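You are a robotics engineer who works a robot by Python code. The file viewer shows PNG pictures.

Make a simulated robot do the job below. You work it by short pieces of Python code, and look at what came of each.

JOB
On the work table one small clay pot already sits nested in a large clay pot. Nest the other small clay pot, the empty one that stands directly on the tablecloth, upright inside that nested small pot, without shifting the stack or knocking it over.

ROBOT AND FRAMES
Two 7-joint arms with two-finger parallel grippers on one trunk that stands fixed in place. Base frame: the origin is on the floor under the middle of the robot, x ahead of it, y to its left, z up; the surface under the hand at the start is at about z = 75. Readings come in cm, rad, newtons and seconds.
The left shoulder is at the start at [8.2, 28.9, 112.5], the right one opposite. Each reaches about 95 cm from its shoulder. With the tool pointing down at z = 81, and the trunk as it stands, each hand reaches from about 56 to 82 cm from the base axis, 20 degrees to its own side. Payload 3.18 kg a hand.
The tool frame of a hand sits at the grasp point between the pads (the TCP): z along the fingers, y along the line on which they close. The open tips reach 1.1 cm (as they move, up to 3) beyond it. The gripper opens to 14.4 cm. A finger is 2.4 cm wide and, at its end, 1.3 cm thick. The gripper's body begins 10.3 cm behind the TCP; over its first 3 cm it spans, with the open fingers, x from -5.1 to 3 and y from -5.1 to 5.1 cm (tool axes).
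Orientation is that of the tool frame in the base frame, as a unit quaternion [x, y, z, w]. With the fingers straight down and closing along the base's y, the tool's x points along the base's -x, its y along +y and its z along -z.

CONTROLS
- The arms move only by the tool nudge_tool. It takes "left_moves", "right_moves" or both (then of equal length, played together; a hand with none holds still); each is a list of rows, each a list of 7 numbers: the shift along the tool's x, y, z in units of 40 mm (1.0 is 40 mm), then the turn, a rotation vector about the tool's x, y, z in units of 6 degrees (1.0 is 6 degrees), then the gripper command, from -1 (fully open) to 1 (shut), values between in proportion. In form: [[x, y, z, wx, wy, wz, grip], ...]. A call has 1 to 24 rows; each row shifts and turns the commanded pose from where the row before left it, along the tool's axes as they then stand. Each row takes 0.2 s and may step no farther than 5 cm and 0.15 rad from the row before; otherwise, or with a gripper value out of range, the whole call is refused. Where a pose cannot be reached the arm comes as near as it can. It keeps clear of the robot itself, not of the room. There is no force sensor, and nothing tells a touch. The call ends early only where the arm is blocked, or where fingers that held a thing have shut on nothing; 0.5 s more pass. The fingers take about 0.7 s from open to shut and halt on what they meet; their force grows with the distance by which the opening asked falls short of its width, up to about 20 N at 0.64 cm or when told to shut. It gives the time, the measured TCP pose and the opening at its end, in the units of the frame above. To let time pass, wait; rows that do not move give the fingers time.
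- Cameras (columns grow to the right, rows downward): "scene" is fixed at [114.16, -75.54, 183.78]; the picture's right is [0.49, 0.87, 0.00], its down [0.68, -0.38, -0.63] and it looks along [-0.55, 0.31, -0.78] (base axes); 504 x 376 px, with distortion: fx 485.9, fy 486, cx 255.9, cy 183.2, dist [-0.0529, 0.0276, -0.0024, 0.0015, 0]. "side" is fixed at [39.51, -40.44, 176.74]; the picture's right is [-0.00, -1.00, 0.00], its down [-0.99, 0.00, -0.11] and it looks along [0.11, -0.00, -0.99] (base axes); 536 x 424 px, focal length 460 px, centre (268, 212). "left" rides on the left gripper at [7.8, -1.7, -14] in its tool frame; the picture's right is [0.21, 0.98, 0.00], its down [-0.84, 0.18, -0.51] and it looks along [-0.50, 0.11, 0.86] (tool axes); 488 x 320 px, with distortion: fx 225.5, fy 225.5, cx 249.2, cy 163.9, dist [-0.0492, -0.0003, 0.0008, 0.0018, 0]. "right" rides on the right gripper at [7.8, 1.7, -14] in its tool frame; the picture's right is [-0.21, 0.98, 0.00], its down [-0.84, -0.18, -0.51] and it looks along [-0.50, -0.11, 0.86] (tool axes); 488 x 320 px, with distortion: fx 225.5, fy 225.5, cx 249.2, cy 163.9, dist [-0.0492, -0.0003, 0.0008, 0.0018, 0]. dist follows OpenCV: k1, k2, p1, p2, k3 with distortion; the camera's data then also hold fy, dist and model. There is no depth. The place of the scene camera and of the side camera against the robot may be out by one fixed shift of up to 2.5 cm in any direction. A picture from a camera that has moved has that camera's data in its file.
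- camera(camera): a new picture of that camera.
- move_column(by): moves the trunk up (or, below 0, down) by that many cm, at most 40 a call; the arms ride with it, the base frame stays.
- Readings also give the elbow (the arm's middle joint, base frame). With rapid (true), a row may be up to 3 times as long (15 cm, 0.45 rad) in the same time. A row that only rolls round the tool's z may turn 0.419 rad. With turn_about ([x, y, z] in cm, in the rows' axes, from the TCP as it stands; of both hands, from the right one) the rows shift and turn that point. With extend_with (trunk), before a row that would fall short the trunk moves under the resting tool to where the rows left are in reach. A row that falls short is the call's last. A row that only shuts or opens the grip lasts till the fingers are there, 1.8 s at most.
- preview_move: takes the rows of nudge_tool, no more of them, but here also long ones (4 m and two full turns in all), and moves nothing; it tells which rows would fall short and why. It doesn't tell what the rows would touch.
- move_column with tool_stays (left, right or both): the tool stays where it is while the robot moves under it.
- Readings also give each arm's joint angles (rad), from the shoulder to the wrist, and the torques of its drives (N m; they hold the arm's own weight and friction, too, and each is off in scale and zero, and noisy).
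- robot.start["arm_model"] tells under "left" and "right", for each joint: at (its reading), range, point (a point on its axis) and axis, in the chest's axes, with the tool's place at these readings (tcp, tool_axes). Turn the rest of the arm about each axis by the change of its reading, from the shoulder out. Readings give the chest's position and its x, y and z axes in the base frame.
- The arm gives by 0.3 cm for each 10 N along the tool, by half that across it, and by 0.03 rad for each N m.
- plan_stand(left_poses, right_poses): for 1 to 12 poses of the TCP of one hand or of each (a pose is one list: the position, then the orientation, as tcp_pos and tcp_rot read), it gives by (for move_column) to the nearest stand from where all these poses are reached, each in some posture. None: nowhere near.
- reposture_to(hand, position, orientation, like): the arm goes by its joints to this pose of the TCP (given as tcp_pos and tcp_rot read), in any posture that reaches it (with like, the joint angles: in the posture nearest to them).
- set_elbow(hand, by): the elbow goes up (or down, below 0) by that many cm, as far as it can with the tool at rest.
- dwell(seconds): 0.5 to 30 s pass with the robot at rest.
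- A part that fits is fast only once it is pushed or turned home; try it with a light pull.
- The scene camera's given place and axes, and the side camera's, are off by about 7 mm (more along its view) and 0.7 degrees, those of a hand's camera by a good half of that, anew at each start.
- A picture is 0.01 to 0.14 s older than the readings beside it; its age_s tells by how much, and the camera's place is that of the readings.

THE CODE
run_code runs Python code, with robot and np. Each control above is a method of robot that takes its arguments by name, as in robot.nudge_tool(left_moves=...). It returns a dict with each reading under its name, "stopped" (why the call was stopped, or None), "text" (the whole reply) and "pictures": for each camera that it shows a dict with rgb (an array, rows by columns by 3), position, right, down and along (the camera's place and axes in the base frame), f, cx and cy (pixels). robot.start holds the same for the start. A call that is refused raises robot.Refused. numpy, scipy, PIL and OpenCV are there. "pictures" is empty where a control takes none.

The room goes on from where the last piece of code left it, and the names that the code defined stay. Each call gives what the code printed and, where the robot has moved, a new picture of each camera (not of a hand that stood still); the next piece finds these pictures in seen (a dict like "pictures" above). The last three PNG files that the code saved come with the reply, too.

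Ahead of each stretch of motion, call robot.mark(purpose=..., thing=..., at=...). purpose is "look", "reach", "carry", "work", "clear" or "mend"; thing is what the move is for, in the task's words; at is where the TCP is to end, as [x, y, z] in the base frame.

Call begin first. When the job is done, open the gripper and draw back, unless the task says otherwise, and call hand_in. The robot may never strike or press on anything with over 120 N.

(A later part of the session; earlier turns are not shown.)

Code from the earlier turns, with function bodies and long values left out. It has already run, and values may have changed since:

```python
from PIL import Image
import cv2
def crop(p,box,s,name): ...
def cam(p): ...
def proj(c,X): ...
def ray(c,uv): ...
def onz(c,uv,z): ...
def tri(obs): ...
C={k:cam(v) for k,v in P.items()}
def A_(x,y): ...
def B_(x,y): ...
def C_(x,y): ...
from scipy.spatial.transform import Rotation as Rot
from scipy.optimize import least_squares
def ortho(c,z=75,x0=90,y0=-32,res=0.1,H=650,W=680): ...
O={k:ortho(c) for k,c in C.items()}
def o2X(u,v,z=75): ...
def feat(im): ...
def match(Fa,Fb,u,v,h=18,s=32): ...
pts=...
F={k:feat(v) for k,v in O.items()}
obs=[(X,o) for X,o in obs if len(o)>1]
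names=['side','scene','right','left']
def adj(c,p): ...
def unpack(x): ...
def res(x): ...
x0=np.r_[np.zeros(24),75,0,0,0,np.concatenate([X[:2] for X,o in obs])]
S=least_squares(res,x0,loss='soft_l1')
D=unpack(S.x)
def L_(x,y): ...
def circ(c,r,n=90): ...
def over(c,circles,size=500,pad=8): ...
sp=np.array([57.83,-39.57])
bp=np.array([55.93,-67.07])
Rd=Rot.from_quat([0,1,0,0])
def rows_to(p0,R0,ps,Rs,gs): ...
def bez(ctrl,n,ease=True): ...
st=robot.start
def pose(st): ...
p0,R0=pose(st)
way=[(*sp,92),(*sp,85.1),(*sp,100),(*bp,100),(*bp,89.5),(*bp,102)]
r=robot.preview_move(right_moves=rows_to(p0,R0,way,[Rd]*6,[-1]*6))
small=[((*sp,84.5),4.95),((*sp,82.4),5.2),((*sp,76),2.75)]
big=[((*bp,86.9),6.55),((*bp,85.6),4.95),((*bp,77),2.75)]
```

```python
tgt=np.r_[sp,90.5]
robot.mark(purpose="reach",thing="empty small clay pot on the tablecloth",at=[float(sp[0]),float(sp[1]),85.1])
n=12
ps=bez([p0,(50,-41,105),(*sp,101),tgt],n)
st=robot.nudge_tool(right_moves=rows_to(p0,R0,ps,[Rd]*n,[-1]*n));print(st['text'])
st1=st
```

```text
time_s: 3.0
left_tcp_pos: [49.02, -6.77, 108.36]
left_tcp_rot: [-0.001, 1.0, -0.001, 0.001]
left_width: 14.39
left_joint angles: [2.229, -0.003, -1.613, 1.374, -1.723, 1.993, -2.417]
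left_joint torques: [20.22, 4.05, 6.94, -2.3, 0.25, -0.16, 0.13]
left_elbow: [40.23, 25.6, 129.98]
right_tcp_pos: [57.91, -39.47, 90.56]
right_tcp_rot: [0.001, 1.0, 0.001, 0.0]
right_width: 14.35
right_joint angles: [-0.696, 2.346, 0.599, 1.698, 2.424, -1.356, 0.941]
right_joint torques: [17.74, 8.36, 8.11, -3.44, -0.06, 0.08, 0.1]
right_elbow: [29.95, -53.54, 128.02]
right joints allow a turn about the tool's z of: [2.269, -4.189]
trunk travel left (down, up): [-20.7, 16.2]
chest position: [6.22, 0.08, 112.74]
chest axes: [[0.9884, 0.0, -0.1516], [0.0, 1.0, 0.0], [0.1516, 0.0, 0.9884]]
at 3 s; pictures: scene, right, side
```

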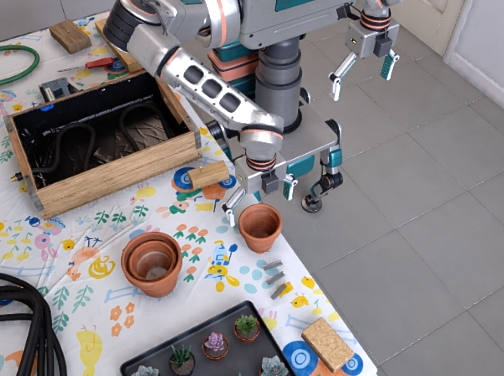

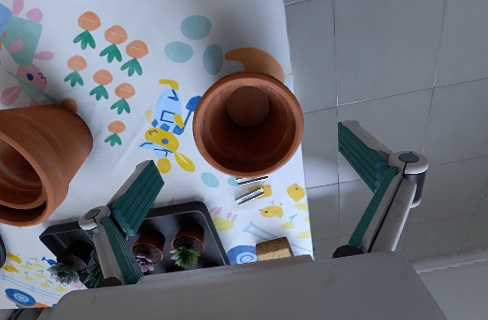

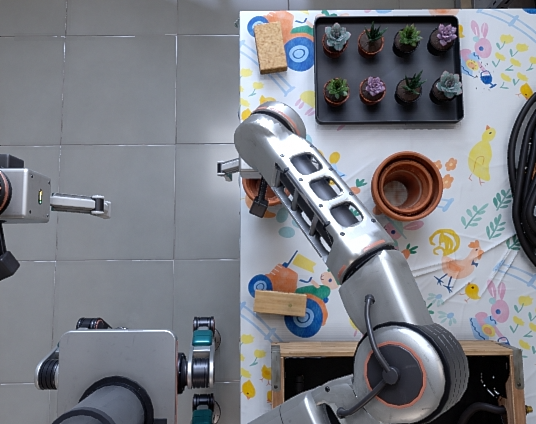

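```python
S1=dict(seen)
C['right1']=cam(seen['right'])
O['right1']=ortho(C['right1']);F['right1']=feat(O['right1'])
obs2=[]
for n,(u,v) in enumerate(pts):
    o=[('side',proj(C['side'],o2X(u,v))[0])];s=''
    for k in('scene','right','left','right1'):
        m=match(F['side'],F[k],u,v,s=22)
        if m and m[2]>.9 and not(k=='scene' and n==7):
            o.append((k,proj(C[k],o2X(m[0],m[1]))[0]))
            if k=='right1':print(n,(u,v),f'{m[0]-u:.1f},{m[1]-v:.1f} ({m[2]:.2f})')
    if len(o)>1: obs2.append((o2X(u,v),o))
obs=obs2
def unpack(x):
    d={k:adj(C[k],x[6*i:6*i+6]) for i,k in enumerate(names)}
    for k in C:
        if k not in names:d[k]=adj(C[k],x[12:18])
    return d
x0=np.r_[np.zeros(24),75,0,0,0,np.concatenate([X[:2] for X,o in obs])]
S=least_squares(res,x0,loss='soft_l1')
print(S.x[:24].reshape(4,6),S.x[24:28],np.std(S.fun));D=unpack(S.x)
Image.fromarray(over(D['right1'],[((*sp,84.5),4.95),((*sp,84.0),5.35),((*sp,76),2.75)],size=900)).save('a.png')
p1,R1=pose(st)
def marks(c,Xs,box,s,name):
    im=Image.fromarray(c['rgb']).crop(box); im=np.array(im.resize((im.width*s,im.height*s),Image.LANCZOS))
    for p in (proj(c,Xs)+.5-np.array(box[:2]))*s: cv2.circle(im,(int(p[0]),int(p[1])),2,(255,0,0),-1)
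    Image.fromarray(im).save(name)
tips=p1+R1.apply([[x,y,1.1] for x in(-1.2,1.2) for y in(-7.2,7.2)])
marks(D['right1'],tips,(60,50,460,290),3,'b.png')
marks(adj(cam(seen['scene']),S.x[6:12]),tips,(210,150,320,260),8,'c.png')
```

```text
1 (153, 417) -8.0,-18.6 (0.98)
2 (113, 401) -7.3,-18.1 (0.93)
3 (212, 425) -9.1,-18.6 (0.98)
4 (228, 447) -9.3,-19.0 (0.99)
5 (253, 468) -9.4,-19.7 (0.96)
6 (245, 382) -9.4,-18.1 (0.99)
7 (268, 404) -9.6,-18.3 (0.98)
8 (293, 428) -10.0,-18.8 (0.99)
9 (283, 338) -9.9,-17.3 (0.99)
11 (180, 387) -8.1,-18.1 (0.99)
12 (225, 315) -8.6,-17.1 (0.97)
13 (200, 270) -8.1,-16.0 (0.99)
34 (85, 143) -6.7,-14.5 (0.97)
35 (38, 178) -6.1,-14.6 (0.98)
41 (90, 398) -6.9,-18.1 (0.98)
44 (120, 105) -7.0,-14.2 (0.98)
[[ 0.716  0.794 -0.017  0.001 -0.008 -0.003]
 [ 1.612  0.496  0.361  0.011 -0.008 -0.005]
 [-0.361  0.175  0.476  0.002 -0.002 -0.002]
 [ 0.213 -0.244 -0.339  0.004 -0.002  0.003]] [74.879  0.964  0.574  0.15 ] 0.3687292069161732
at 3 s; pictures: a.png, b.png, c.png
```

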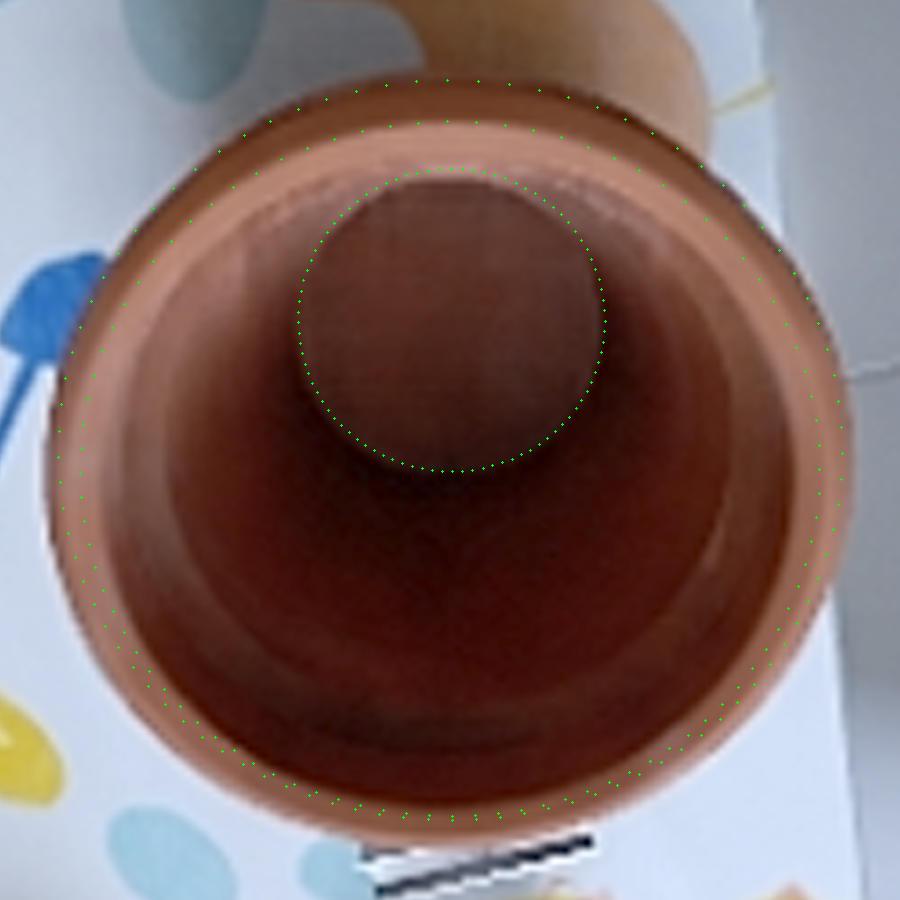

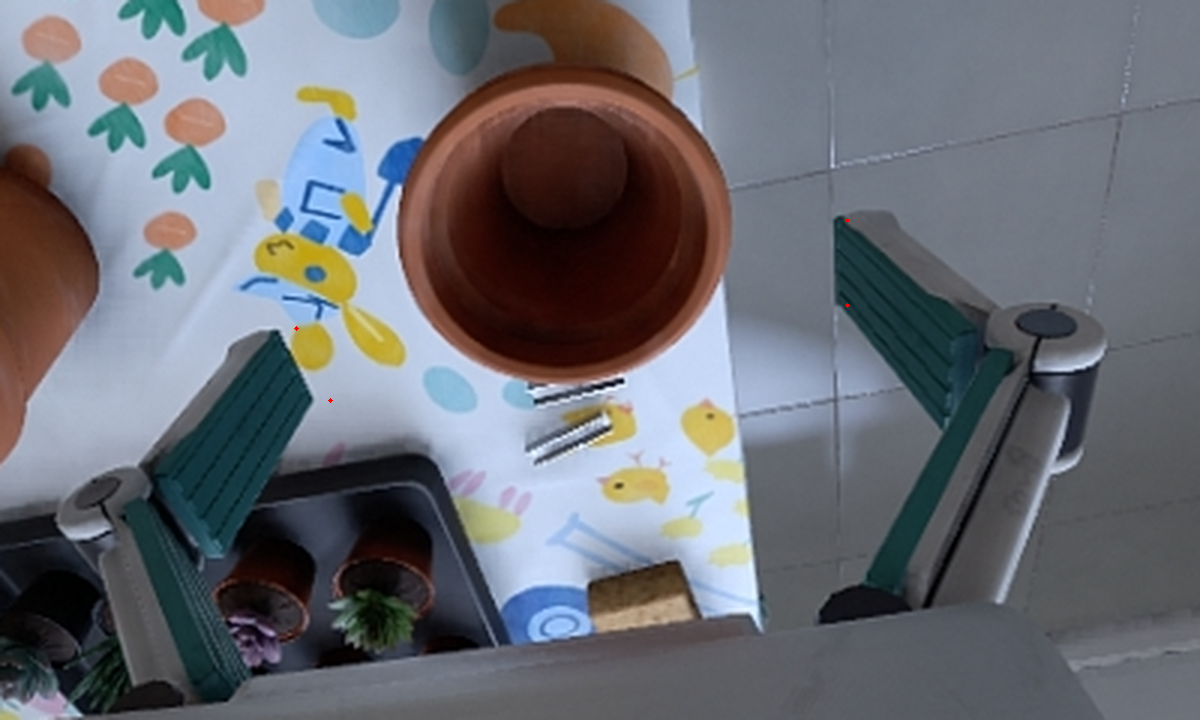

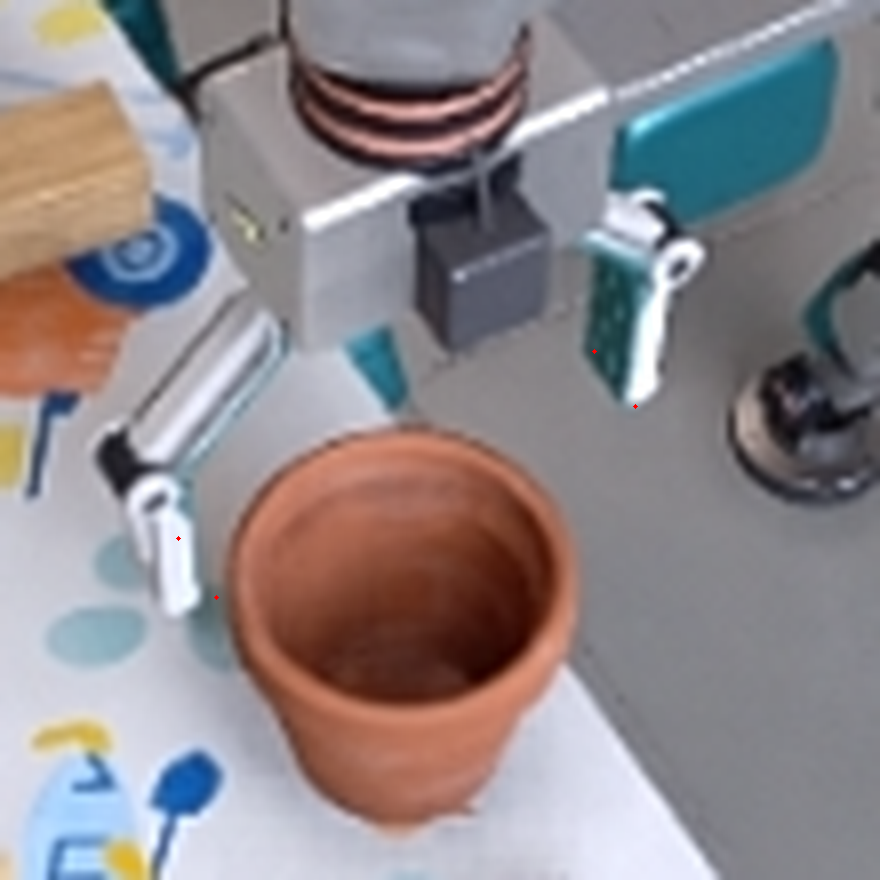

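```python
def Z(x,y,box,s):return np.array([box[0]+x/s-.5,box[1]+y/s-.5])
tipobs=[('right1',(1.2,-1),Z(279,331,(60,50),3)),('right1',(-1.2,-1),Z(313,398,(60,50),3)),('right1',(1.2,1),Z(836,218,(60,50),3)),('right1',(-1.2,1),Z(836,303,(60,50),3)),
 ('scene',(-1.2,-1),Z(198,602,(210,150),8)),('scene',(-1.2,1),Z(622,403,(210,150),8)),('scene',(1.2,1),Z(584,353,(210,150),8))]
def res2(x):
    D=unpack(x);r=list(res(x[:-2]))
    for k,(a,b),uv in tipobs:
        r+=list((proj(D[k],p1+R1.apply([a,b*(7.18+x[-2]),1.1+x[-1]]))[0]-uv)/.6)
    return np.array(r+list(x[-2:]/.08))
S=least_squares(res2,np.r_[x0,0,0],loss='soft_l1')
print(S.x[:24].reshape(4,6),S.x[24:28],S.x[-2:],np.std(S.fun),S.fun[-16:]);D=unpack(S.x);ZT=S.x[24]
from scipy.ndimage import map_coordinates,gaussian_filter1d
def edgepts(c,cen,r,w=4,n=72):
    U=proj(c,circ(cen,r,n));m=proj(c,cen)[0];out=[]
    g=c['rgb'].astype(float)[...,2]
    for u in U:
        d=(u-m)/np.linalg.norm(u-m);t=np.arange(-w,w,.1);pp=u+t[:,None]*d
        v=map_coordinates(g,[pp[:,1],pp[:,0]],order=3,mode='nearest');dv=gaussian_filter1d(v,5,order=1)
        i=dv.argmax()
        if 3<i<len(t)-4 and dv[i]>1.5: out.append(pp[i])
    return np.array(out)
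def sil(c,uv,xy,prof):
    # signed miss distance of rays from a solid of revolution
    d=ray(c,uv);zs,rs=prof
    X=c['t'][None,None,:2]+d[:,None,:2]*((zs[None,:]-c['t'][2])/d[:,2:3])[...,None]
    return (np.linalg.norm(X-xy,axis=2)-rs[None]).min(1)
def prof(top,R,rr,hc,Rc,Ru,Rb,z0):
    a=np.linspace(0,np.pi/2,10)
    zs=np.r_[top-rr+rr*np.cos(a),np.linspace(top-rr,top-hc,12),np.linspace(top-hc,z0+.1,40)]
    rs=np.r_[R-rr+rr*np.sin(a),np.linspace(R,Rc,12),np.linspace(Ru,Rb,40)]
    return zs,rs
def silpts(c,xy,pr,w=3.5,n=100):
    m=proj(c,np.r_[xy,pr[0][0]-2])[0];out=[];g=c['rgb'].astype(float);g=g[...,2]-.35*g[...,0]
    for a in np.linspace(0,2*np.pi,n,endpoint=False):
        d=np.array([np.cos(a),np.sin(a)]);t=np.arange(3,120,.5);pp=m+t[:,None]*d
        s=sil(c,pp,xy,pr);u=pp[np.argmax(s>0)]
        if not(w<u[0]<g.shape[1]-w-1 and w<u[1]<g.shape[0]-w-1):continue
        t=np.arange(-w,w,.1);pp=u+t[:,None]*d
        v=map_coordinates(g,[pp[:,1],pp[:,0]],order=1,mode='nearest');dv=gaussian_filter1d(v,6,order=1);i=dv.argmax()
        if 3<i<len(t)-4 and dv[i]>1.5: out.append(pp[i])
    return np.array(out)
q0=np.r_[sp+[0,.3],84.5,5.4,.3,2.1,5.2,4.8,3.35]
for it in range(2):
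    E={k:silpts(D[k],q0[:2],prof(*q0[2:],ZT)) for k in ['side','scene','right','left','right1']}
    f=lambda q:np.r_[np.concatenate([sil(D[k],E[k],q[:2],prof(*q[2:],ZT)) for k in E])/.05,(q[4]-.3)/.05]
    Q=least_squares(f,q0,loss='soft_l1');q0=Q.x;print(q0,np.std(Q.fun)*.05)
qs=q0.copy()
q0=np.r_[bp+[0,.3],86.9,7.05,.35,2.6,6.8,6.3,4.4]
for it in range(2):
    E={k:silpts(D[k],q0[:2],prof(*q0[2:],ZT)) for k in ['side','scene','right','right1']}
    f=lambda q:np.r_[np.concatenate([sil(D[k],E[k],q[:2],prof(*q[2:],ZT)) for k in E])/.05,(q[4]-.35)/.05]
    Q=least_squares(f,q0,loss='soft_l1');q0=Q.x;print(q0,np.std(Q.fun)*.05)
qb=q0.copy()
```

```text
[[ 0.856  1.147 -0.05   0.001 -0.008 -0.003]
 [ 1.759  0.926  0.305  0.01  -0.008 -0.005]
 [-0.224  0.54   0.453  0.003 -0.002 -0.002]
 [ 0.323 -0.055 -0.319  0.007 -0.002  0.003]] [74.865  1.094  0.943  0.111] [ 0.092 -0.   ] 0.40838354442758007 [-0.324 -2.047  0.404  0.736 -0.501 -0.079  0.339  0.407  0.55  -0.371
  0.556  0.706 -0.104 -0.343  1.152 -0.005]
[ 58.104 -39.294  84.617   5.438   0.332   2.237   5.394   4.939   3.482] 0.13120218159439093
[ 58.118 -39.296  84.693   5.43    0.373   2.297   5.405   4.935   3.488] 0.12342779639587342
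[ 56.056 -66.969  86.812   6.946   0.081   2.619   6.853   6.336   4.435] 0.15263429742642862
[ 56.059 -66.968  86.796   6.94    0.039   2.573   6.858   6.347   4.433] 0.14124520077901684
at 3 s; pictures: none, as the robot has not moved
```

```python
sp=np.array([58.08,-39.28]);g=np.r_[sp,85.05]
robot.mark(purpose="reach",thing="empty small clay pot on the tablecloth",at=[float(v) for v in g])
p,R=pose(st);n=5
ps=list(bez([p,(*sp,88),g],n))+[g]
st=robot.nudge_tool(right_moves=rows_to(p,R,ps,[Rd]*(n+1),[-1,-.95,-.88,-.82,-.76,1]));print(st['text'])
st2=st
```

```text
time_s: 5.7
left_tcp_pos: [49.0, -6.76, 108.37]
left_tcp_rot: [-0.001, 1.0, -0.001, 0.001]
left_width: 14.39
left_joint angles: [2.229, -0.003, -1.613, 1.374, -1.723, 1.993, -2.417]
left_joint torques: [20.33, 4.55, 7.89, -2.64, 0.24, -0.18, 0.12]
left_elbow: [40.21, 25.68, 129.83]
right_tcp_pos: [57.99, -39.46, 84.99]
right_tcp_rot: [-0.005, 1.0, 0.0, -0.001]
right_width: 10.87
right_joint angles: [-0.805, 2.354, 0.586, 1.696, 2.325, -1.23, 0.915]
right_joint torques: [18.7, 6.9, 7.9, -4.59, -0.41, -0.16, 0.06]
right_elbow: [31.61, -53.4, 125.92]
right joints allow a turn about the tool's z of: [2.269, -4.014]
trunk travel left (down, up): [-20.7, 16.2]
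chest position: [6.2, 0.09, 112.74]
chest axes: [[0.9885, 0.0, -0.1515], [0.0, 1.0, -0.0001], [0.1515, 0.0001, 0.9885]]
at 6 s; pictures: scene, right, side
```

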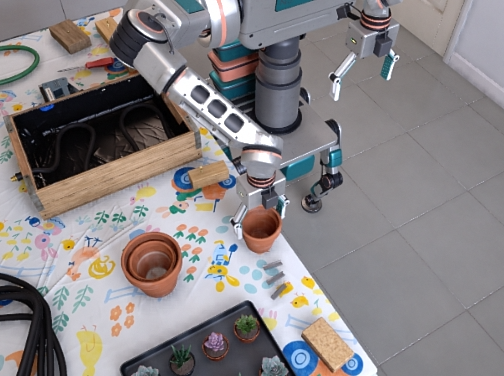

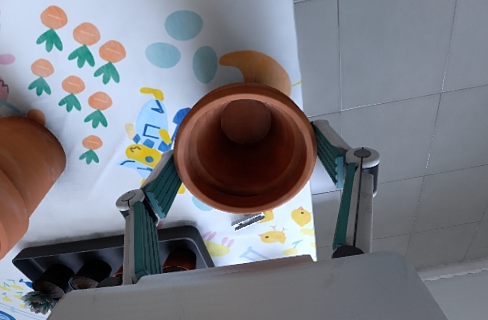

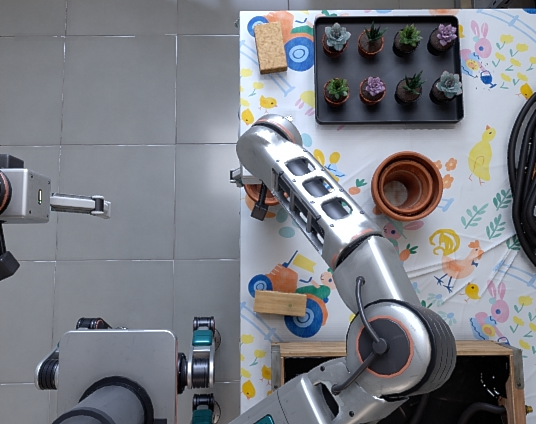

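```python
S2=dict(seen)
def cur(k,src=None):
    i=names.index(k);return adj(cam((src or seen)[k]),S.x[6*i:6*i+6])
p,R=pose(st)
tips=p+R.apply([[x,y,2.15] for x in(-1.2,1.2) for y in(-5.45,5.45)])
marks(cur('right'),np.vstack([tips,circ((*p[:2],84.6),5.05,40),circ((*p[:2],75.9),2.8,30)]),(100,60,400,240),4,'a.png')
marks(cur('scene'),np.vstack([tips,circ((*p[:2],84.6),5.05,40),circ((*p[:2],75),3.48,30)]),(210,160,320,270),8,'b.png')
```

```text
at 6 s; pictures: a.png, b.png
```

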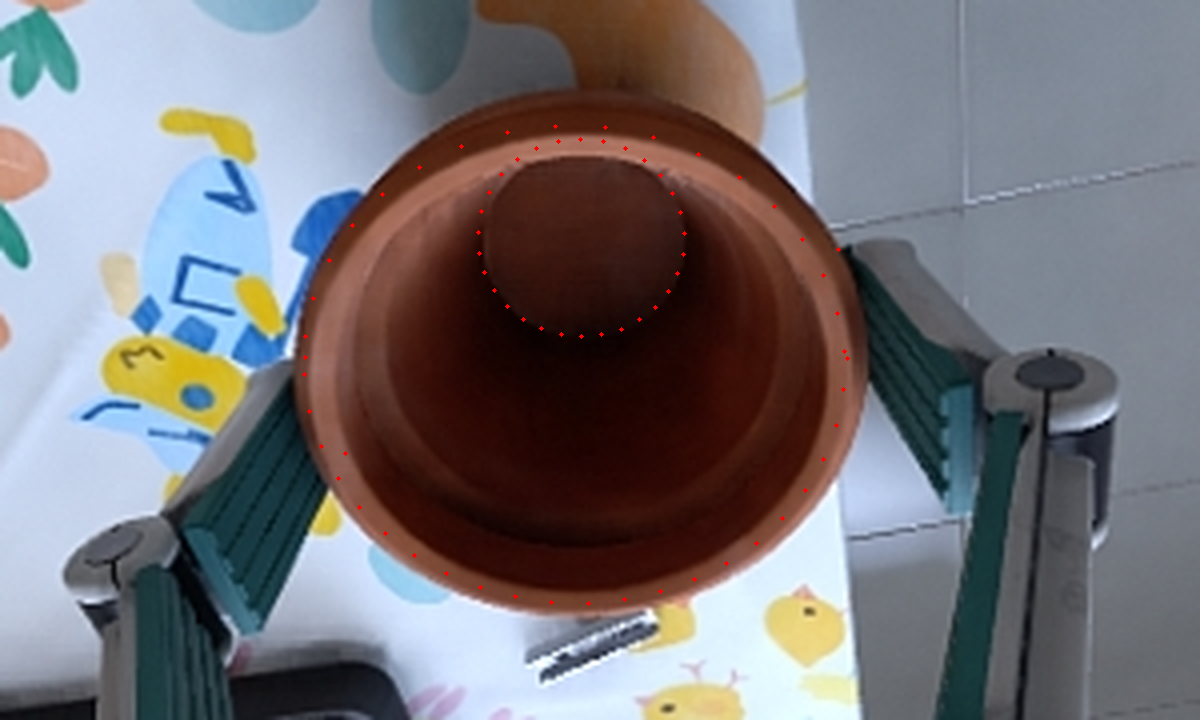

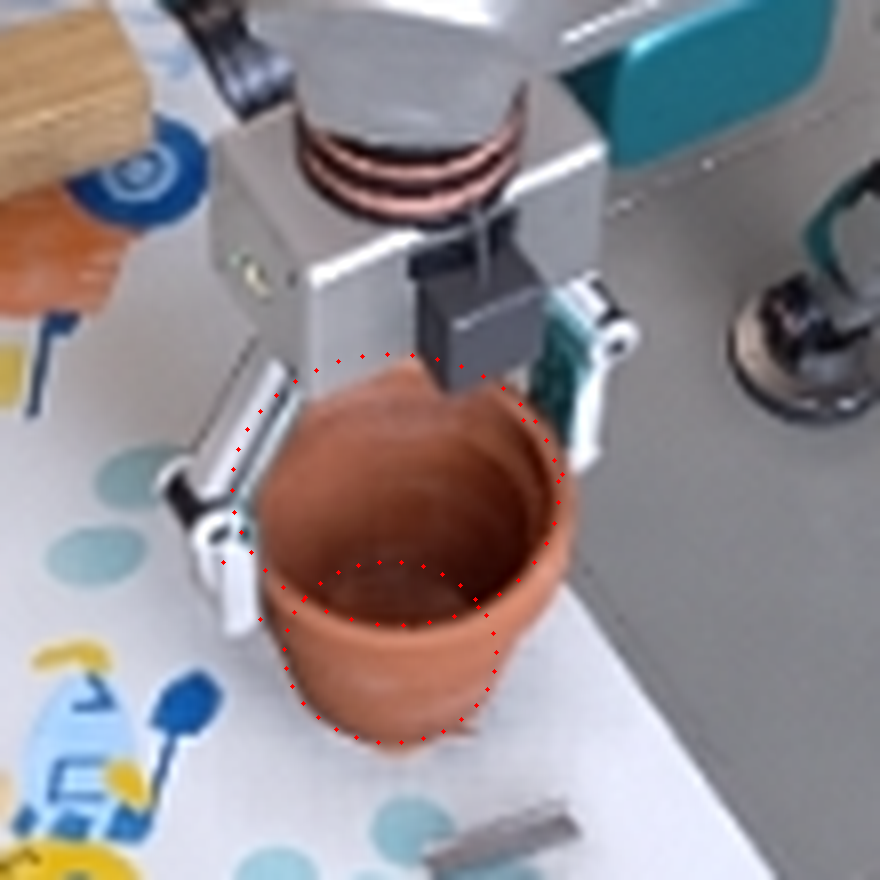

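```python
bp=np.array([56.08,-66.88]);tgt=np.r_[bp,98.8]
p,R=pose(st);n=17
ps=bez([p,(*p[:2],99),(57.6,-44,104.5),(*bp,105.5),tgt],n);print(ps)
rows=rows_to(p,R,ps,[Rd]*n,[1]*n)
pv=robot.preview_move(right_moves=rows);print(pv['text'])
if 'every row is in reach' in pv['text']:
    robot.mark(purpose="carry",thing="empty small clay pot, into the nested small pot",at=[float(bp[0]),float(bp[1]),90.0])
    st=robot.nudge_tool(right_moves=rows);print(st['text']);st3=st
```

```text
[[ 57.99  -39.461  85.394]
 [ 57.988 -39.483  86.542]
 [ 57.98  -39.582  88.33 ]
 [ 57.957 -39.871  90.647]
 [ 57.905 -40.549  93.342]
 [ 57.805 -41.89   96.158]
 [ 57.646 -44.08   98.708]
 [ 57.439 -46.992 100.668]
 [ 57.207 -50.304 101.977]
 [ 56.97  -53.739 102.719]
 [ 56.74  -57.095 102.986]
 [ 56.528 -60.21  102.841]
 [ 56.344 -62.933 102.317]
 [ 56.2   -65.082 101.429]
 [ 56.111 -66.414 100.254]
 [ 56.082 -66.848  99.203]
 [ 56.08  -66.88   98.8  ]]
every row is in reach
time_s: 8.1
left_tcp_pos: [49.02, -6.79, 108.34]
left_tcp_rot: [-0.001, 1.0, -0.001, 0.001]
left_width: 14.39
left_joint angles: [2.227, -0.003, -1.614, 1.374, -1.723, 1.991, -2.417]
left_joint torques: [20.23, 4.05, 7.71, -2.1, 0.23, -0.02, 0.09]
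left_elbow: [40.04, 25.8, 129.81]
right_tcp_pos: [57.4, -46.96, 100.62]
right_tcp_rot: [0.004, 1.0, -0.002, 0.002]
right_width: 0.0
right_joint angles: [-0.497, 2.26, 0.56, 1.574, 2.606, -1.651, 0.86]
right_joint torques: [16.95, 12.04, 8.51, -4.09, -0.03, -0.1, 0.09]
right_elbow: [25.07, -56.38, 130.29]
right joints allow a turn about the tool's z of: [2.443, -4.189]
trunk travel left (down, up): [-20.8, 16.2]
chest position: [6.19, 0.06, 112.79]
chest axes: [[0.9886, 0.0, -0.1504], [0.0, 1.0, 0.0002], [0.1504, -0.0002, 0.9886]]
stopped in row 9 (right hand): the held thing left the tool; the commanded pose is now the measured one
at 8 s; pictures: scene, right, side
```

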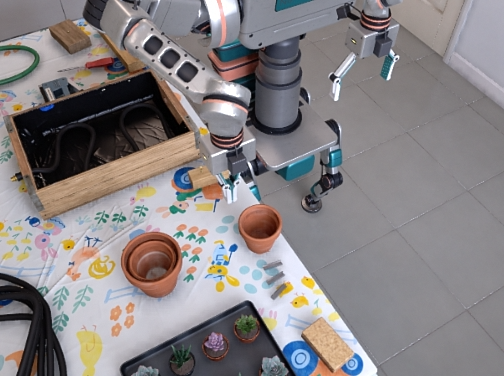

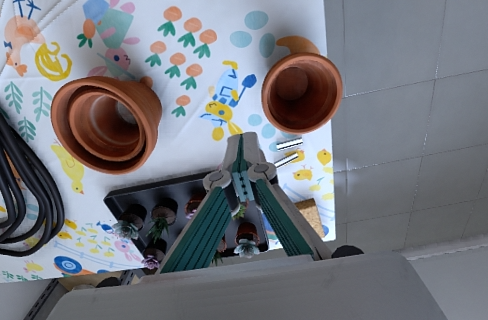

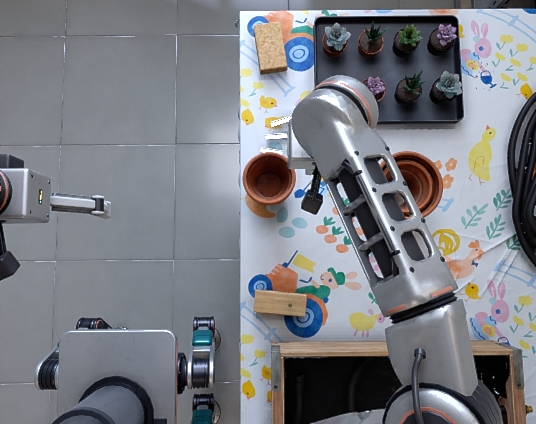

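```python
S3=dict(seen)
def intool(src,stx):
    c=cur('right',src);p,R=pose(stx);d=dict(c);d['t']=R.inv().apply(c['t']-p);d['R']=c['R']@R.as_matrix();return d
ct=intool(S1,st1);print(ct['t'])
def onx(c,uv,x):
    d=ray(c,uv)[0];return c['t']+d*(x-c['t'][0])/d[0]
def big(src,box,s):
    im=Image.fromarray((255*(src['right']['rgb']/255.)**.65).astype(np.uint8)).crop(box);return np.array(im.resize((im.width*s,im.height*s),Image.BICUBIC))
Image.fromarray(np.hstack([big(S1,(325,110,435,210),7),big(S2,(290,110,400,210),7)])).save('a.png')
Image.fromarray(np.hstack([big(S1,(70,145,180,245),7),big(S2,(100,135,210,235),7)])).save('b.png')
Image.fromarray(big(S3,(140,40,360,280),5)).save('c.png')
q0=qs.copy();DD={k:cur(k) for k in['side','scene','right']}
for it in range(2):
    E={k:silpts(DD[k],q0[:2],prof(*q0[2:],ZT)) for k in DD}
    f=lambda q:np.r_[np.concatenate([sil(DD[k],E[k],q[:2],prof(*q[2:],ZT)) for k in E])/.05,(q[4:]-qs[4:])/.05]
    Q=least_squares(f,q0,loss='soft_l1');q0=Q.x;print(q0,np.std(Q.fun)*.05)
print(qs)
```

```text
[  8.118   2.143 -14.479]
[ 58.234 -39.416  84.665   5.427   0.364   2.367   5.341   4.991   3.54 ] 0.11275190667055812
[ 58.233 -39.422  84.629   5.435   0.364   2.418   5.324   4.968   3.535] 0.1354267621604086
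[ 58.118 -39.296  84.693   5.43    0.373   2.297   5.405   4.935   3.488]
at 8 s; pictures: a.png, b.png, c.png
```

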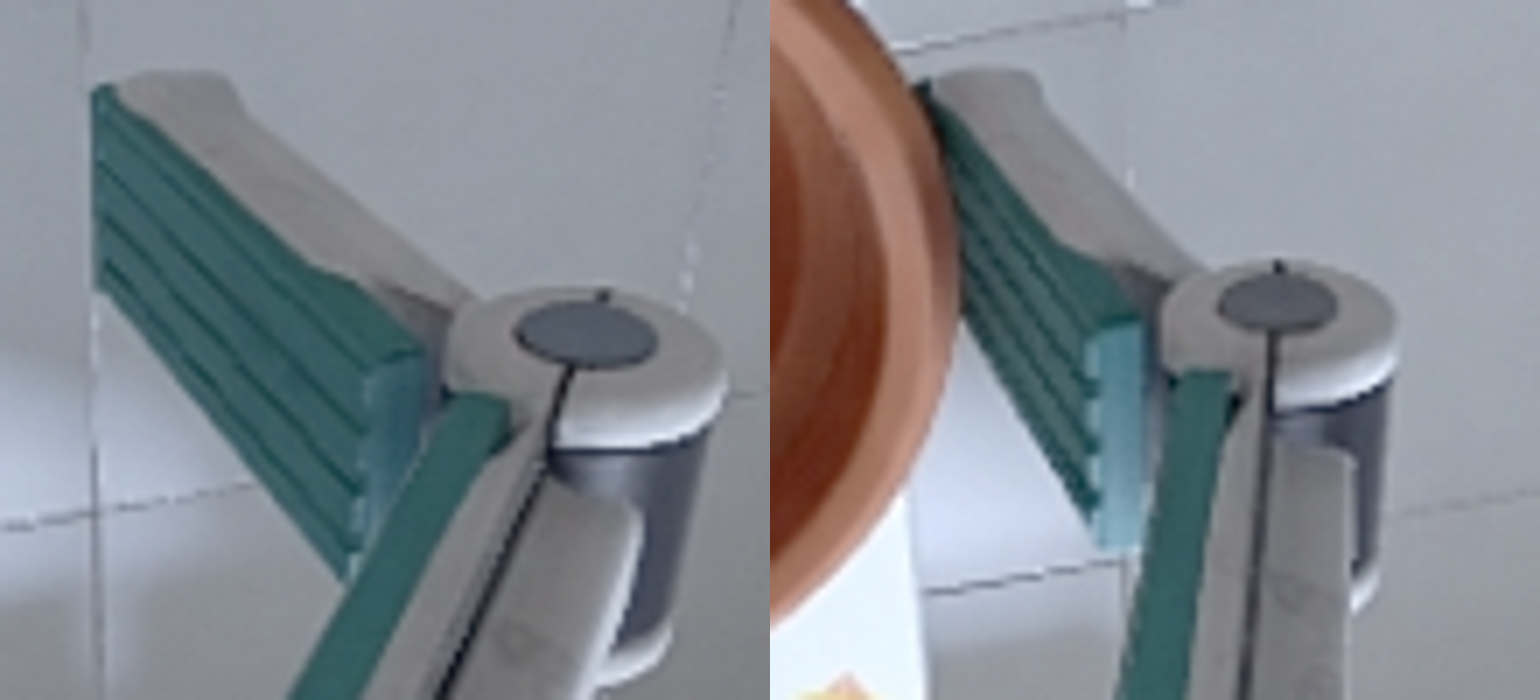

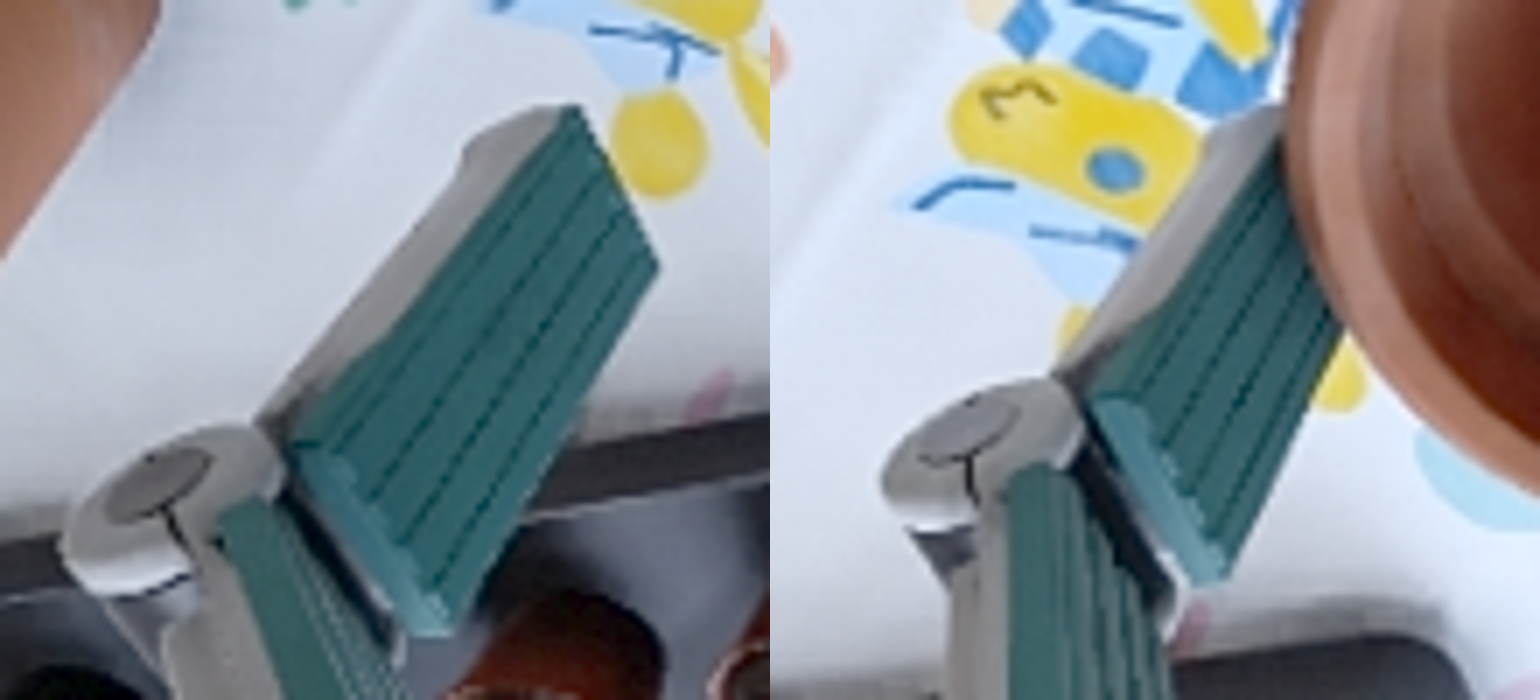

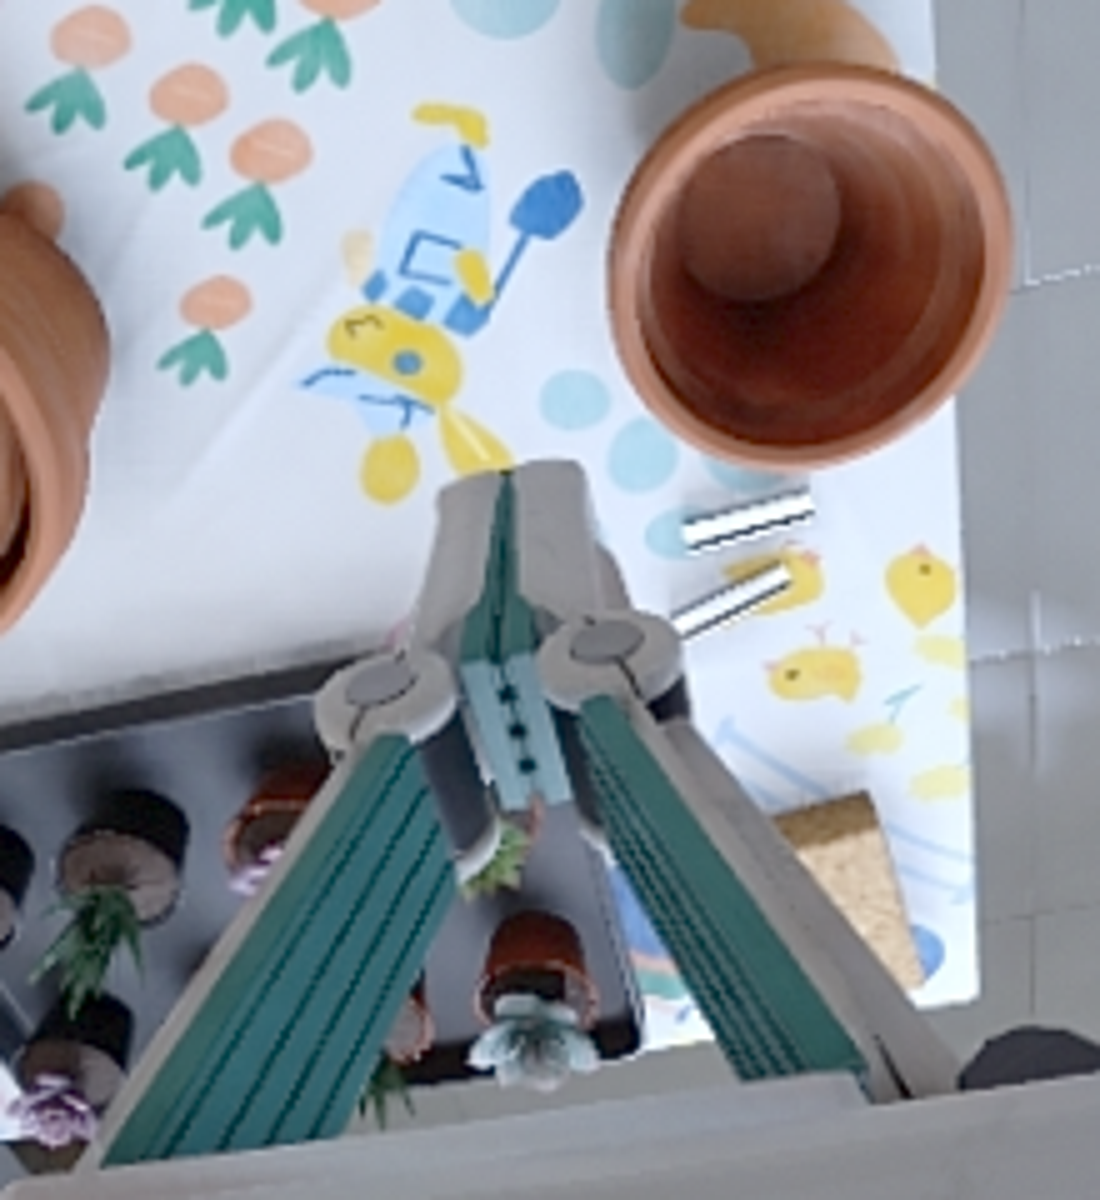

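```python
def rep(n,uv,x): print(n,onx(ct,uv,x))
for n,uv,x in [('R open tip',Z(97,88,(325,110),7),1.2),('R open tip far',Z(97,285,(325,110),7),-1.2),('R open base',Z(365,372,(325,110),7),1.2),('R open base far',Z(345,583,(325,110),7),-1.2),('R open hinge',Z(586,333,(325,110),7),1.4),('R open back',Z(228,78,(325,110),7),1.2),
 ('R grip tip',Z(917-770,84,(290,110),7),1.2),('R grip base',Z(1090-770,332,(290,110),7),1.2),('R grip base far',Z(1100-770,548,(290,110),7),-1.2),('R grip hinge',Z(1277-770,301,(290,110),7),1.4),('R grip back',Z(1036-770,73,(290,110),7),1.2),
 ('L open tip',Z(581,106,(70,145),7),1.2),('L open tip far',Z(660,267,(70,145),7),-1.2),('L open base',Z(330,447,(70,145),7),1.2),('L open base far',Z(453,634,(70,145),7),-1.2),('L open hinge',Z(158,484,(70,145),7),1.4),('L open back',Z(466,145,(70,145),7),1.2),
 ('L grip base',Z(1138-770,400,(100,135),7),1.2),('L grip base far',Z(1230-770,578,(100,135),7),-1.2),('L grip hinge',Z(970-770,432,(100,135),7),1.4),('L grip back',Z(1211-770,128,(100,135),7),1.2),
 ('shut tip',Z(508,470,(140,40),5),1.2),('shut base',Z(498,660,(140,40),5),1.2),('shut base far',Z(537,805,(140,40),5),-1.2),('shut hinge R',Z(607,640,(140,40),5),1.4),('shut hinge L',Z(379,683,(140,40),5),1.4)]: rep(n,uv,x)
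# pot in the tool frame during the grip
c2=intool(S2,st2);c2w=cur('right',S2)
q0=qs.copy()
for it in range(2):
    E=silpts(c2w,q0[:2],prof(*q0[2:],ZT),w=5,n=160)
    f=lambda q:np.r_[sil(c2w,E,q[:2],prof(*q[2:],ZT))/.03,(q[3:]-qs[3:])/.02]
    Q=least_squares(f,q0,loss='soft_l1');q0=Q.x;print(q0,np.std(Q.fun)*.03)
print(pose(st2)[0])
```

```text
R open tip [1.2   7.305 1.092]
R open tip far [-1.2    7.298  1.18 ]
R open base [ 1.2    7.268 -4.747]
R open base far [-1.2    7.509 -4.273]
R open hinge [ 1.4    8.656 -5.035]
R open back [1.2   8.507 0.726]
R grip tip [1.2   5.533 2.198]
R grip base [ 1.2    5.574 -3.513]
R grip base far [-1.2    5.699 -3.27 ]
R grip hinge [ 1.4   6.89 -3.87]
R grip back [1.2   6.747 1.864]
L open tip [ 1.2   -7.173  0.894]
L open tip far [-1.2   -7.3    1.103]
L open base [ 1.2   -7.19  -4.804]
L open base far [-1.2   -7.369 -4.649]
L open hinge [ 1.4   -8.468 -5.195]
L open back [ 1.2   -8.422  0.474]
L grip base [ 1.2   -5.363 -3.707]
L grip base far [-1.2   -5.641 -3.375]
L grip hinge [ 1.4   -6.717 -4.051]
L grip back [ 1.2   -6.651  1.845]
shut tip [ 1.2   -0.008  2.546]
shut base [ 1.2    0.053 -3.211]
shut base far [-1.2   -0.003 -3.038]
shut hinge R [ 1.4    1.389 -3.532]
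shut hinge L [ 1.4   -1.311 -3.567]
[ 58.17  -39.382  84.675   5.429   0.375   2.295   5.388   4.935   3.488] 0.08444657836068378
[ 58.169 -39.386  84.685   5.427   0.376   2.296   5.391   4.935   3.488] 0.0863369549250035
[ 57.99 -39.46  84.99]
at 8 s; pictures: none, as the robot has not moved
```

```python
sp=np.array([58.22,-39.42]);g=np.r_[sp,84.45]
robot.mark(purpose="mend",thing="empty small clay pot on the tablecloth",at=[float(v) for v in g])
p,R=pose(st);n=12
ps=list(bez([p,(58,-41,100),(*sp,98),(*sp,92),g],n))+[g];print(np.array(ps))
st=robot.nudge_tool(right_moves=rows_to(p,R,ps,[Rd]*(n+1),[-.92]*n+[1]));print(st['text'])
st4=st;cmd=g.copy()
```

```text
[[ 57.44  -46.561 100.575]
 [ 57.552 -45.465 100.411]
 [ 57.721 -43.843  99.996]
 [ 57.919 -42.008  98.998]
 [ 58.078 -40.592  97.099]
 [ 58.162 -39.878  94.672]
 [ 58.2   -39.578  92.154]
 [ 58.214 -39.464  89.762]
 [ 58.219 -39.429  87.651]
 [ 58.22  -39.421  85.968]
 [ 58.22  -39.42   84.853]
 [ 58.22  -39.42   84.45 ]
 [ 58.22  -39.42   84.45 ]]
time_s: 11.9
left_tcp_pos: [49.02, -6.77, 108.35]
left_tcp_rot: [-0.001, 1.0, -0.001, 0.001]
left_width: 14.39
left_joint angles: [2.229, -0.003, -1.613, 1.374, -1.723, 1.991, -2.417]
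left_joint torques: [20.53, 4.22, 7.94, -2.31, 0.19, -0.2, 0.08]
left_elbow: [40.04, 25.8, 129.81]
right_tcp_pos: [58.35, -39.31, 84.35]
right_tcp_rot: [0.0, 1.0, 0.002, -0.001]
right_width: 10.85
right_joint angles: [-0.85, 2.33, 0.646, 1.684, 2.295, -1.262, 0.944]
right_joint torques: [18.8, 6.45, 8.56, -3.07, 0.11, 0.02, 0.04]
right_elbow: [31.76, -54.32, 124.33]
right joints allow a turn about the tool's z of: [2.269, -4.014]
trunk travel left (down, up): [-20.8, 16.2]
chest position: [6.21, 0.08, 112.75]
chest axes: [[0.9885, 0.0, -0.1512], [0.0, 1.0, 0.0], [0.1512, 0.0, 0.9885]]
at 12 s; pictures: scene, right, side
```

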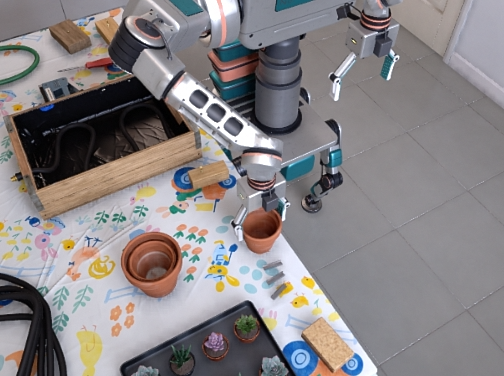

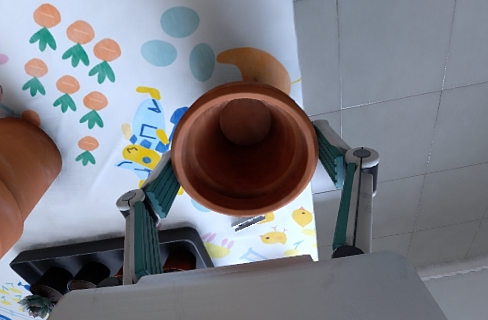

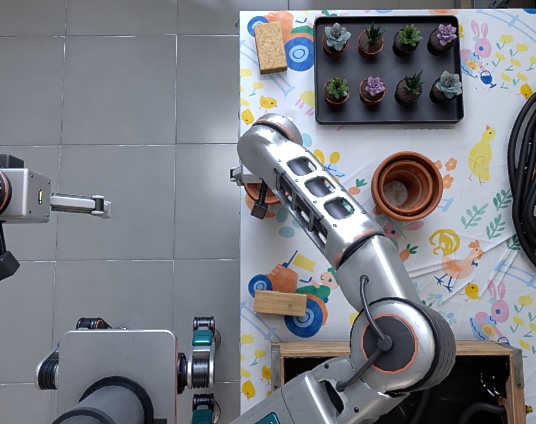

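```python
S4=dict(seen)
def go(ps,gs):
    global cmd,st
    st=robot.nudge_tool(right_moves=rows_to(cmd,Rd,ps,[Rd]*len(ps),gs));cmd=np.array(ps[-1],float)
    if st['stopped']:cmd=pose(st)[0]
    print({k:st[k] for k in('time_s','right_tcp_pos','right_tcp_rot','right_width','right_joint angles','right_joint torques','stopped')})
robot.mark(purpose="carry",thing="empty small clay pot, into the nested small pot",at=[float(bp[0]),float(bp[1]),89.5])
go(bez([cmd,cmd+[0,0,1.2]],4),[1]*4);st5=st
```

```text
{'time_s': 13.3, 'right_tcp_pos': [58.08, -39.44, 85.66], 'right_tcp_rot': [0.0, 1.0, 0.002, -0.001], 'right_width': 10.85, 'right_joint angles': [-0.822, 2.328, 0.642, 1.693, 2.318, -1.283, 0.951], 'right_joint torques': [21.76, 7.81, 9.99, -4.12, 0.1, -0.1, 0.06], 'stopped': None}
at 13 s; pictures: scene, right, side
```

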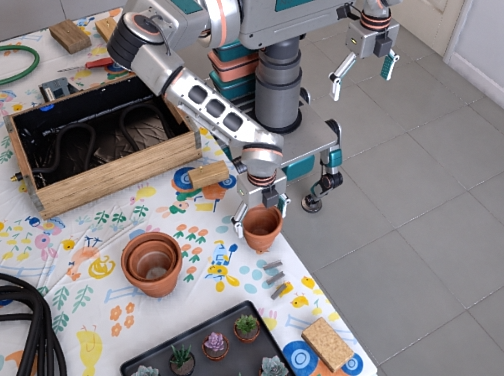

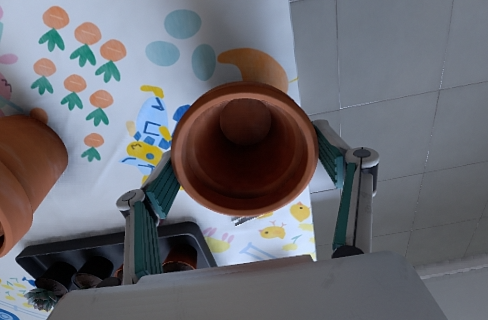

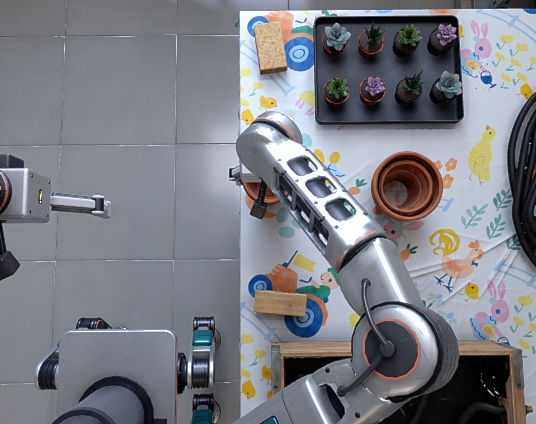

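```python
S5=dict(seen)
mask=np.zeros((320,488),np.uint8);cv2.ellipse(mask,(245,149),(71,62),0,0,360,255,-1)
def rel(a,b):
    ga=a[...,0].astype(np.float32);gb=b[...,0].astype(np.float32)
    W=np.eye(2,3,dtype=np.float32)
    cc,W=cv2.findTransformECC(ga,gb,W,cv2.MOTION_AFFINE,(3,200,1e-7),mask,3)
    return 'cc %.3f'%cc,'scale',np.round([W[0,0],W[1,1]],4),'shift px',W@[245,149,1]-[245,149],'up cm %.3f'%((1-1/W[0,0])*17)
print(rel(S4['right']['rgb'],S5['right']['rgb']))
import time;time.sleep(1.0)
r=robot.camera(camera='right');print(r.get('time_s'),r.get('right_width'))
print(rel(S4['right']['rgb'],r['pictures']['right']['rgb']))
print('first grip vs this one',rel(S4['right']['rgb'],S2['right']['rgb']))
# stack, from the picture taken over the table
D3=cur('right',S3)
cs=[((56.1,-66.95,86.9),6.55),((56.1,-66.95,85.7),5.0)]
Image.fromarray(np.vstack([np.hstack([over(D3,cs,600),over(D['side'],cs,600)]),np.hstack([over(D['scene'],cs,600),over(D['right'],cs,600)])])).save('a.png')
```

```text
('cc 1.000', 'scale', array([1.   , 0.997], dtype=float32), 'shift px', array([ 0.007, -0.154]), 'up cm 0.001')
None None
('cc 0.999', 'scale', array([1.   , 0.999], dtype=float32), 'shift px', array([-0.013, -0.045]), 'up cm 0.003')
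first grip vs this one ('cc 0.996', 'scale', array([0.969, 0.97 ], dtype=float32), 'shift px', array([ 0.57 , -0.729]), 'up cm -0.549')
at 13 s; pictures: a.png
```

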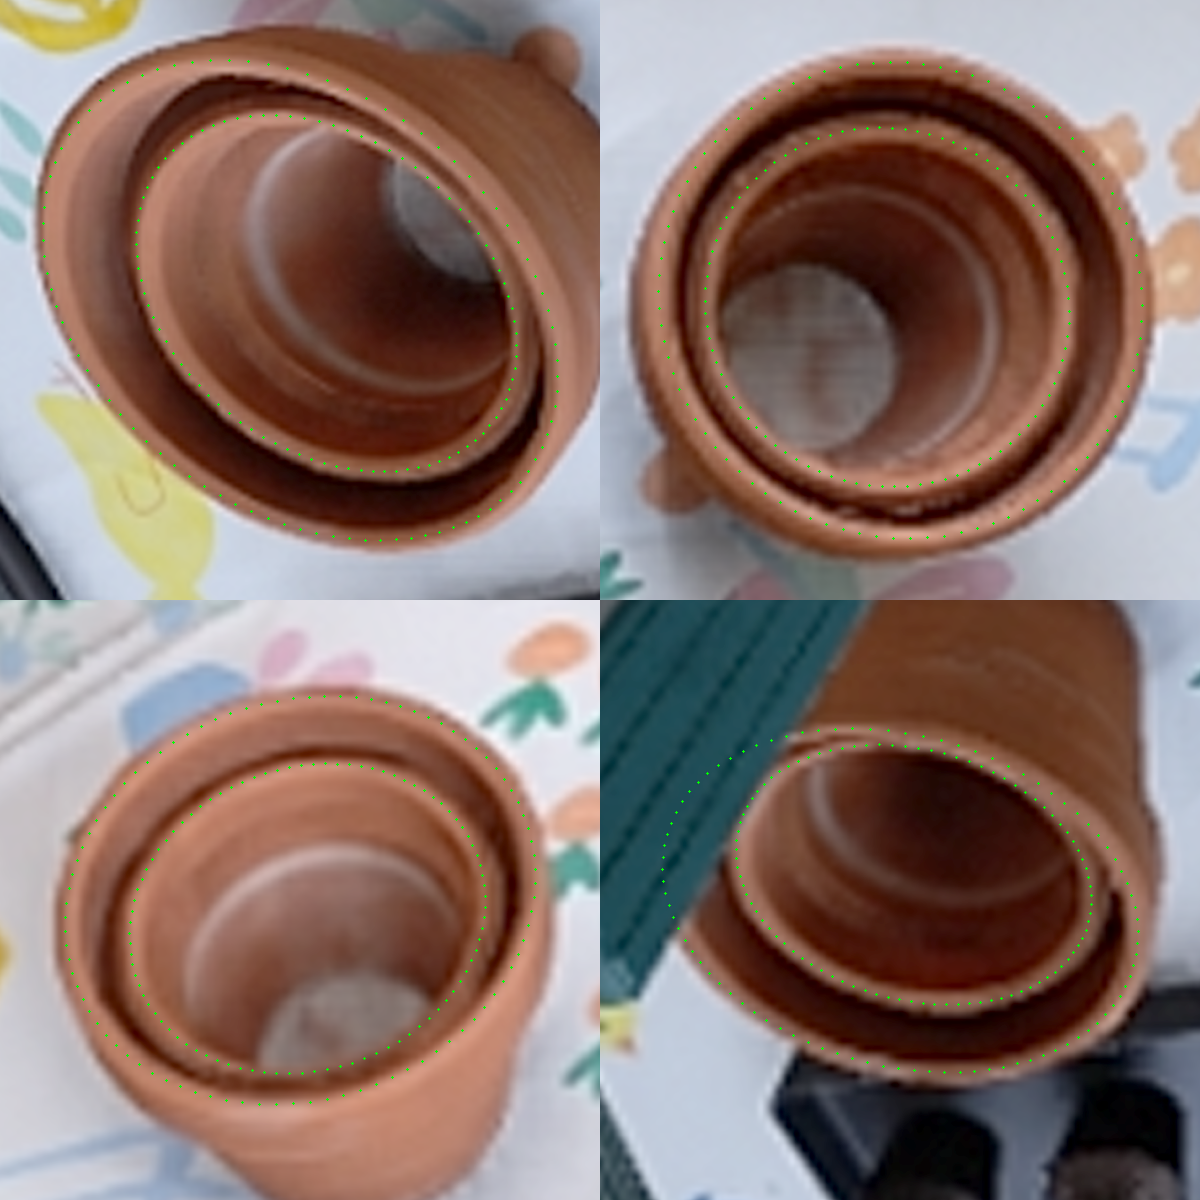

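```python
bp=np.array([56.1,-66.95]);tgt=np.r_[bp,98.2];n=24
ps=bez([cmd,(58.2,-39.6,95),(57.5,-46,103),(*bp,103),tgt],n);print(ps[::2])
pv=robot.preview_move(right_moves=rows_to(cmd,Rd,ps,[Rd]*n,[1]*n));print(pv['text'])
if 'every row is in reach' in pv['text']:
    robot.mark(purpose="carry",thing="empty small clay pot, into the nested small pot",at=[float(bp[0]),float(bp[1]),89.5])
    go(ps,[1]*n);st6=st
```

```text
[[ 58.219 -39.425  85.837]
 [ 58.209 -39.522  87.233]
 [ 58.159 -40.019  89.735]
 [ 58.029 -41.415  92.879]
 [ 57.8   -44.057  95.978]
 [ 57.499 -47.766  98.449]
 [ 57.167 -52.05  100.089]
 [ 56.841 -56.432 100.935]
 [ 56.547 -60.508 101.078]
 [ 56.308 -63.912 100.595]
 [ 56.15  -66.216  99.546]
 [ 56.101 -66.938  98.387]]
every row is in reach
{'time_s': 18.5, 'right_tcp_pos': [55.97, -66.97, 98.12], 'right_tcp_rot': [0.0, 1.0, 0.002, -0.001], 'right_width': 10.85, 'right_joint angles': [-0.616, 2.058, 0.6, 1.154, 2.557, -1.829, 0.459], 'right_joint torques': [17.9, 18.25, 10.15, -3.77, 0.0, 0.1, 0.04], 'stopped': None}
at 18 s; pictures: scene, right, side
```

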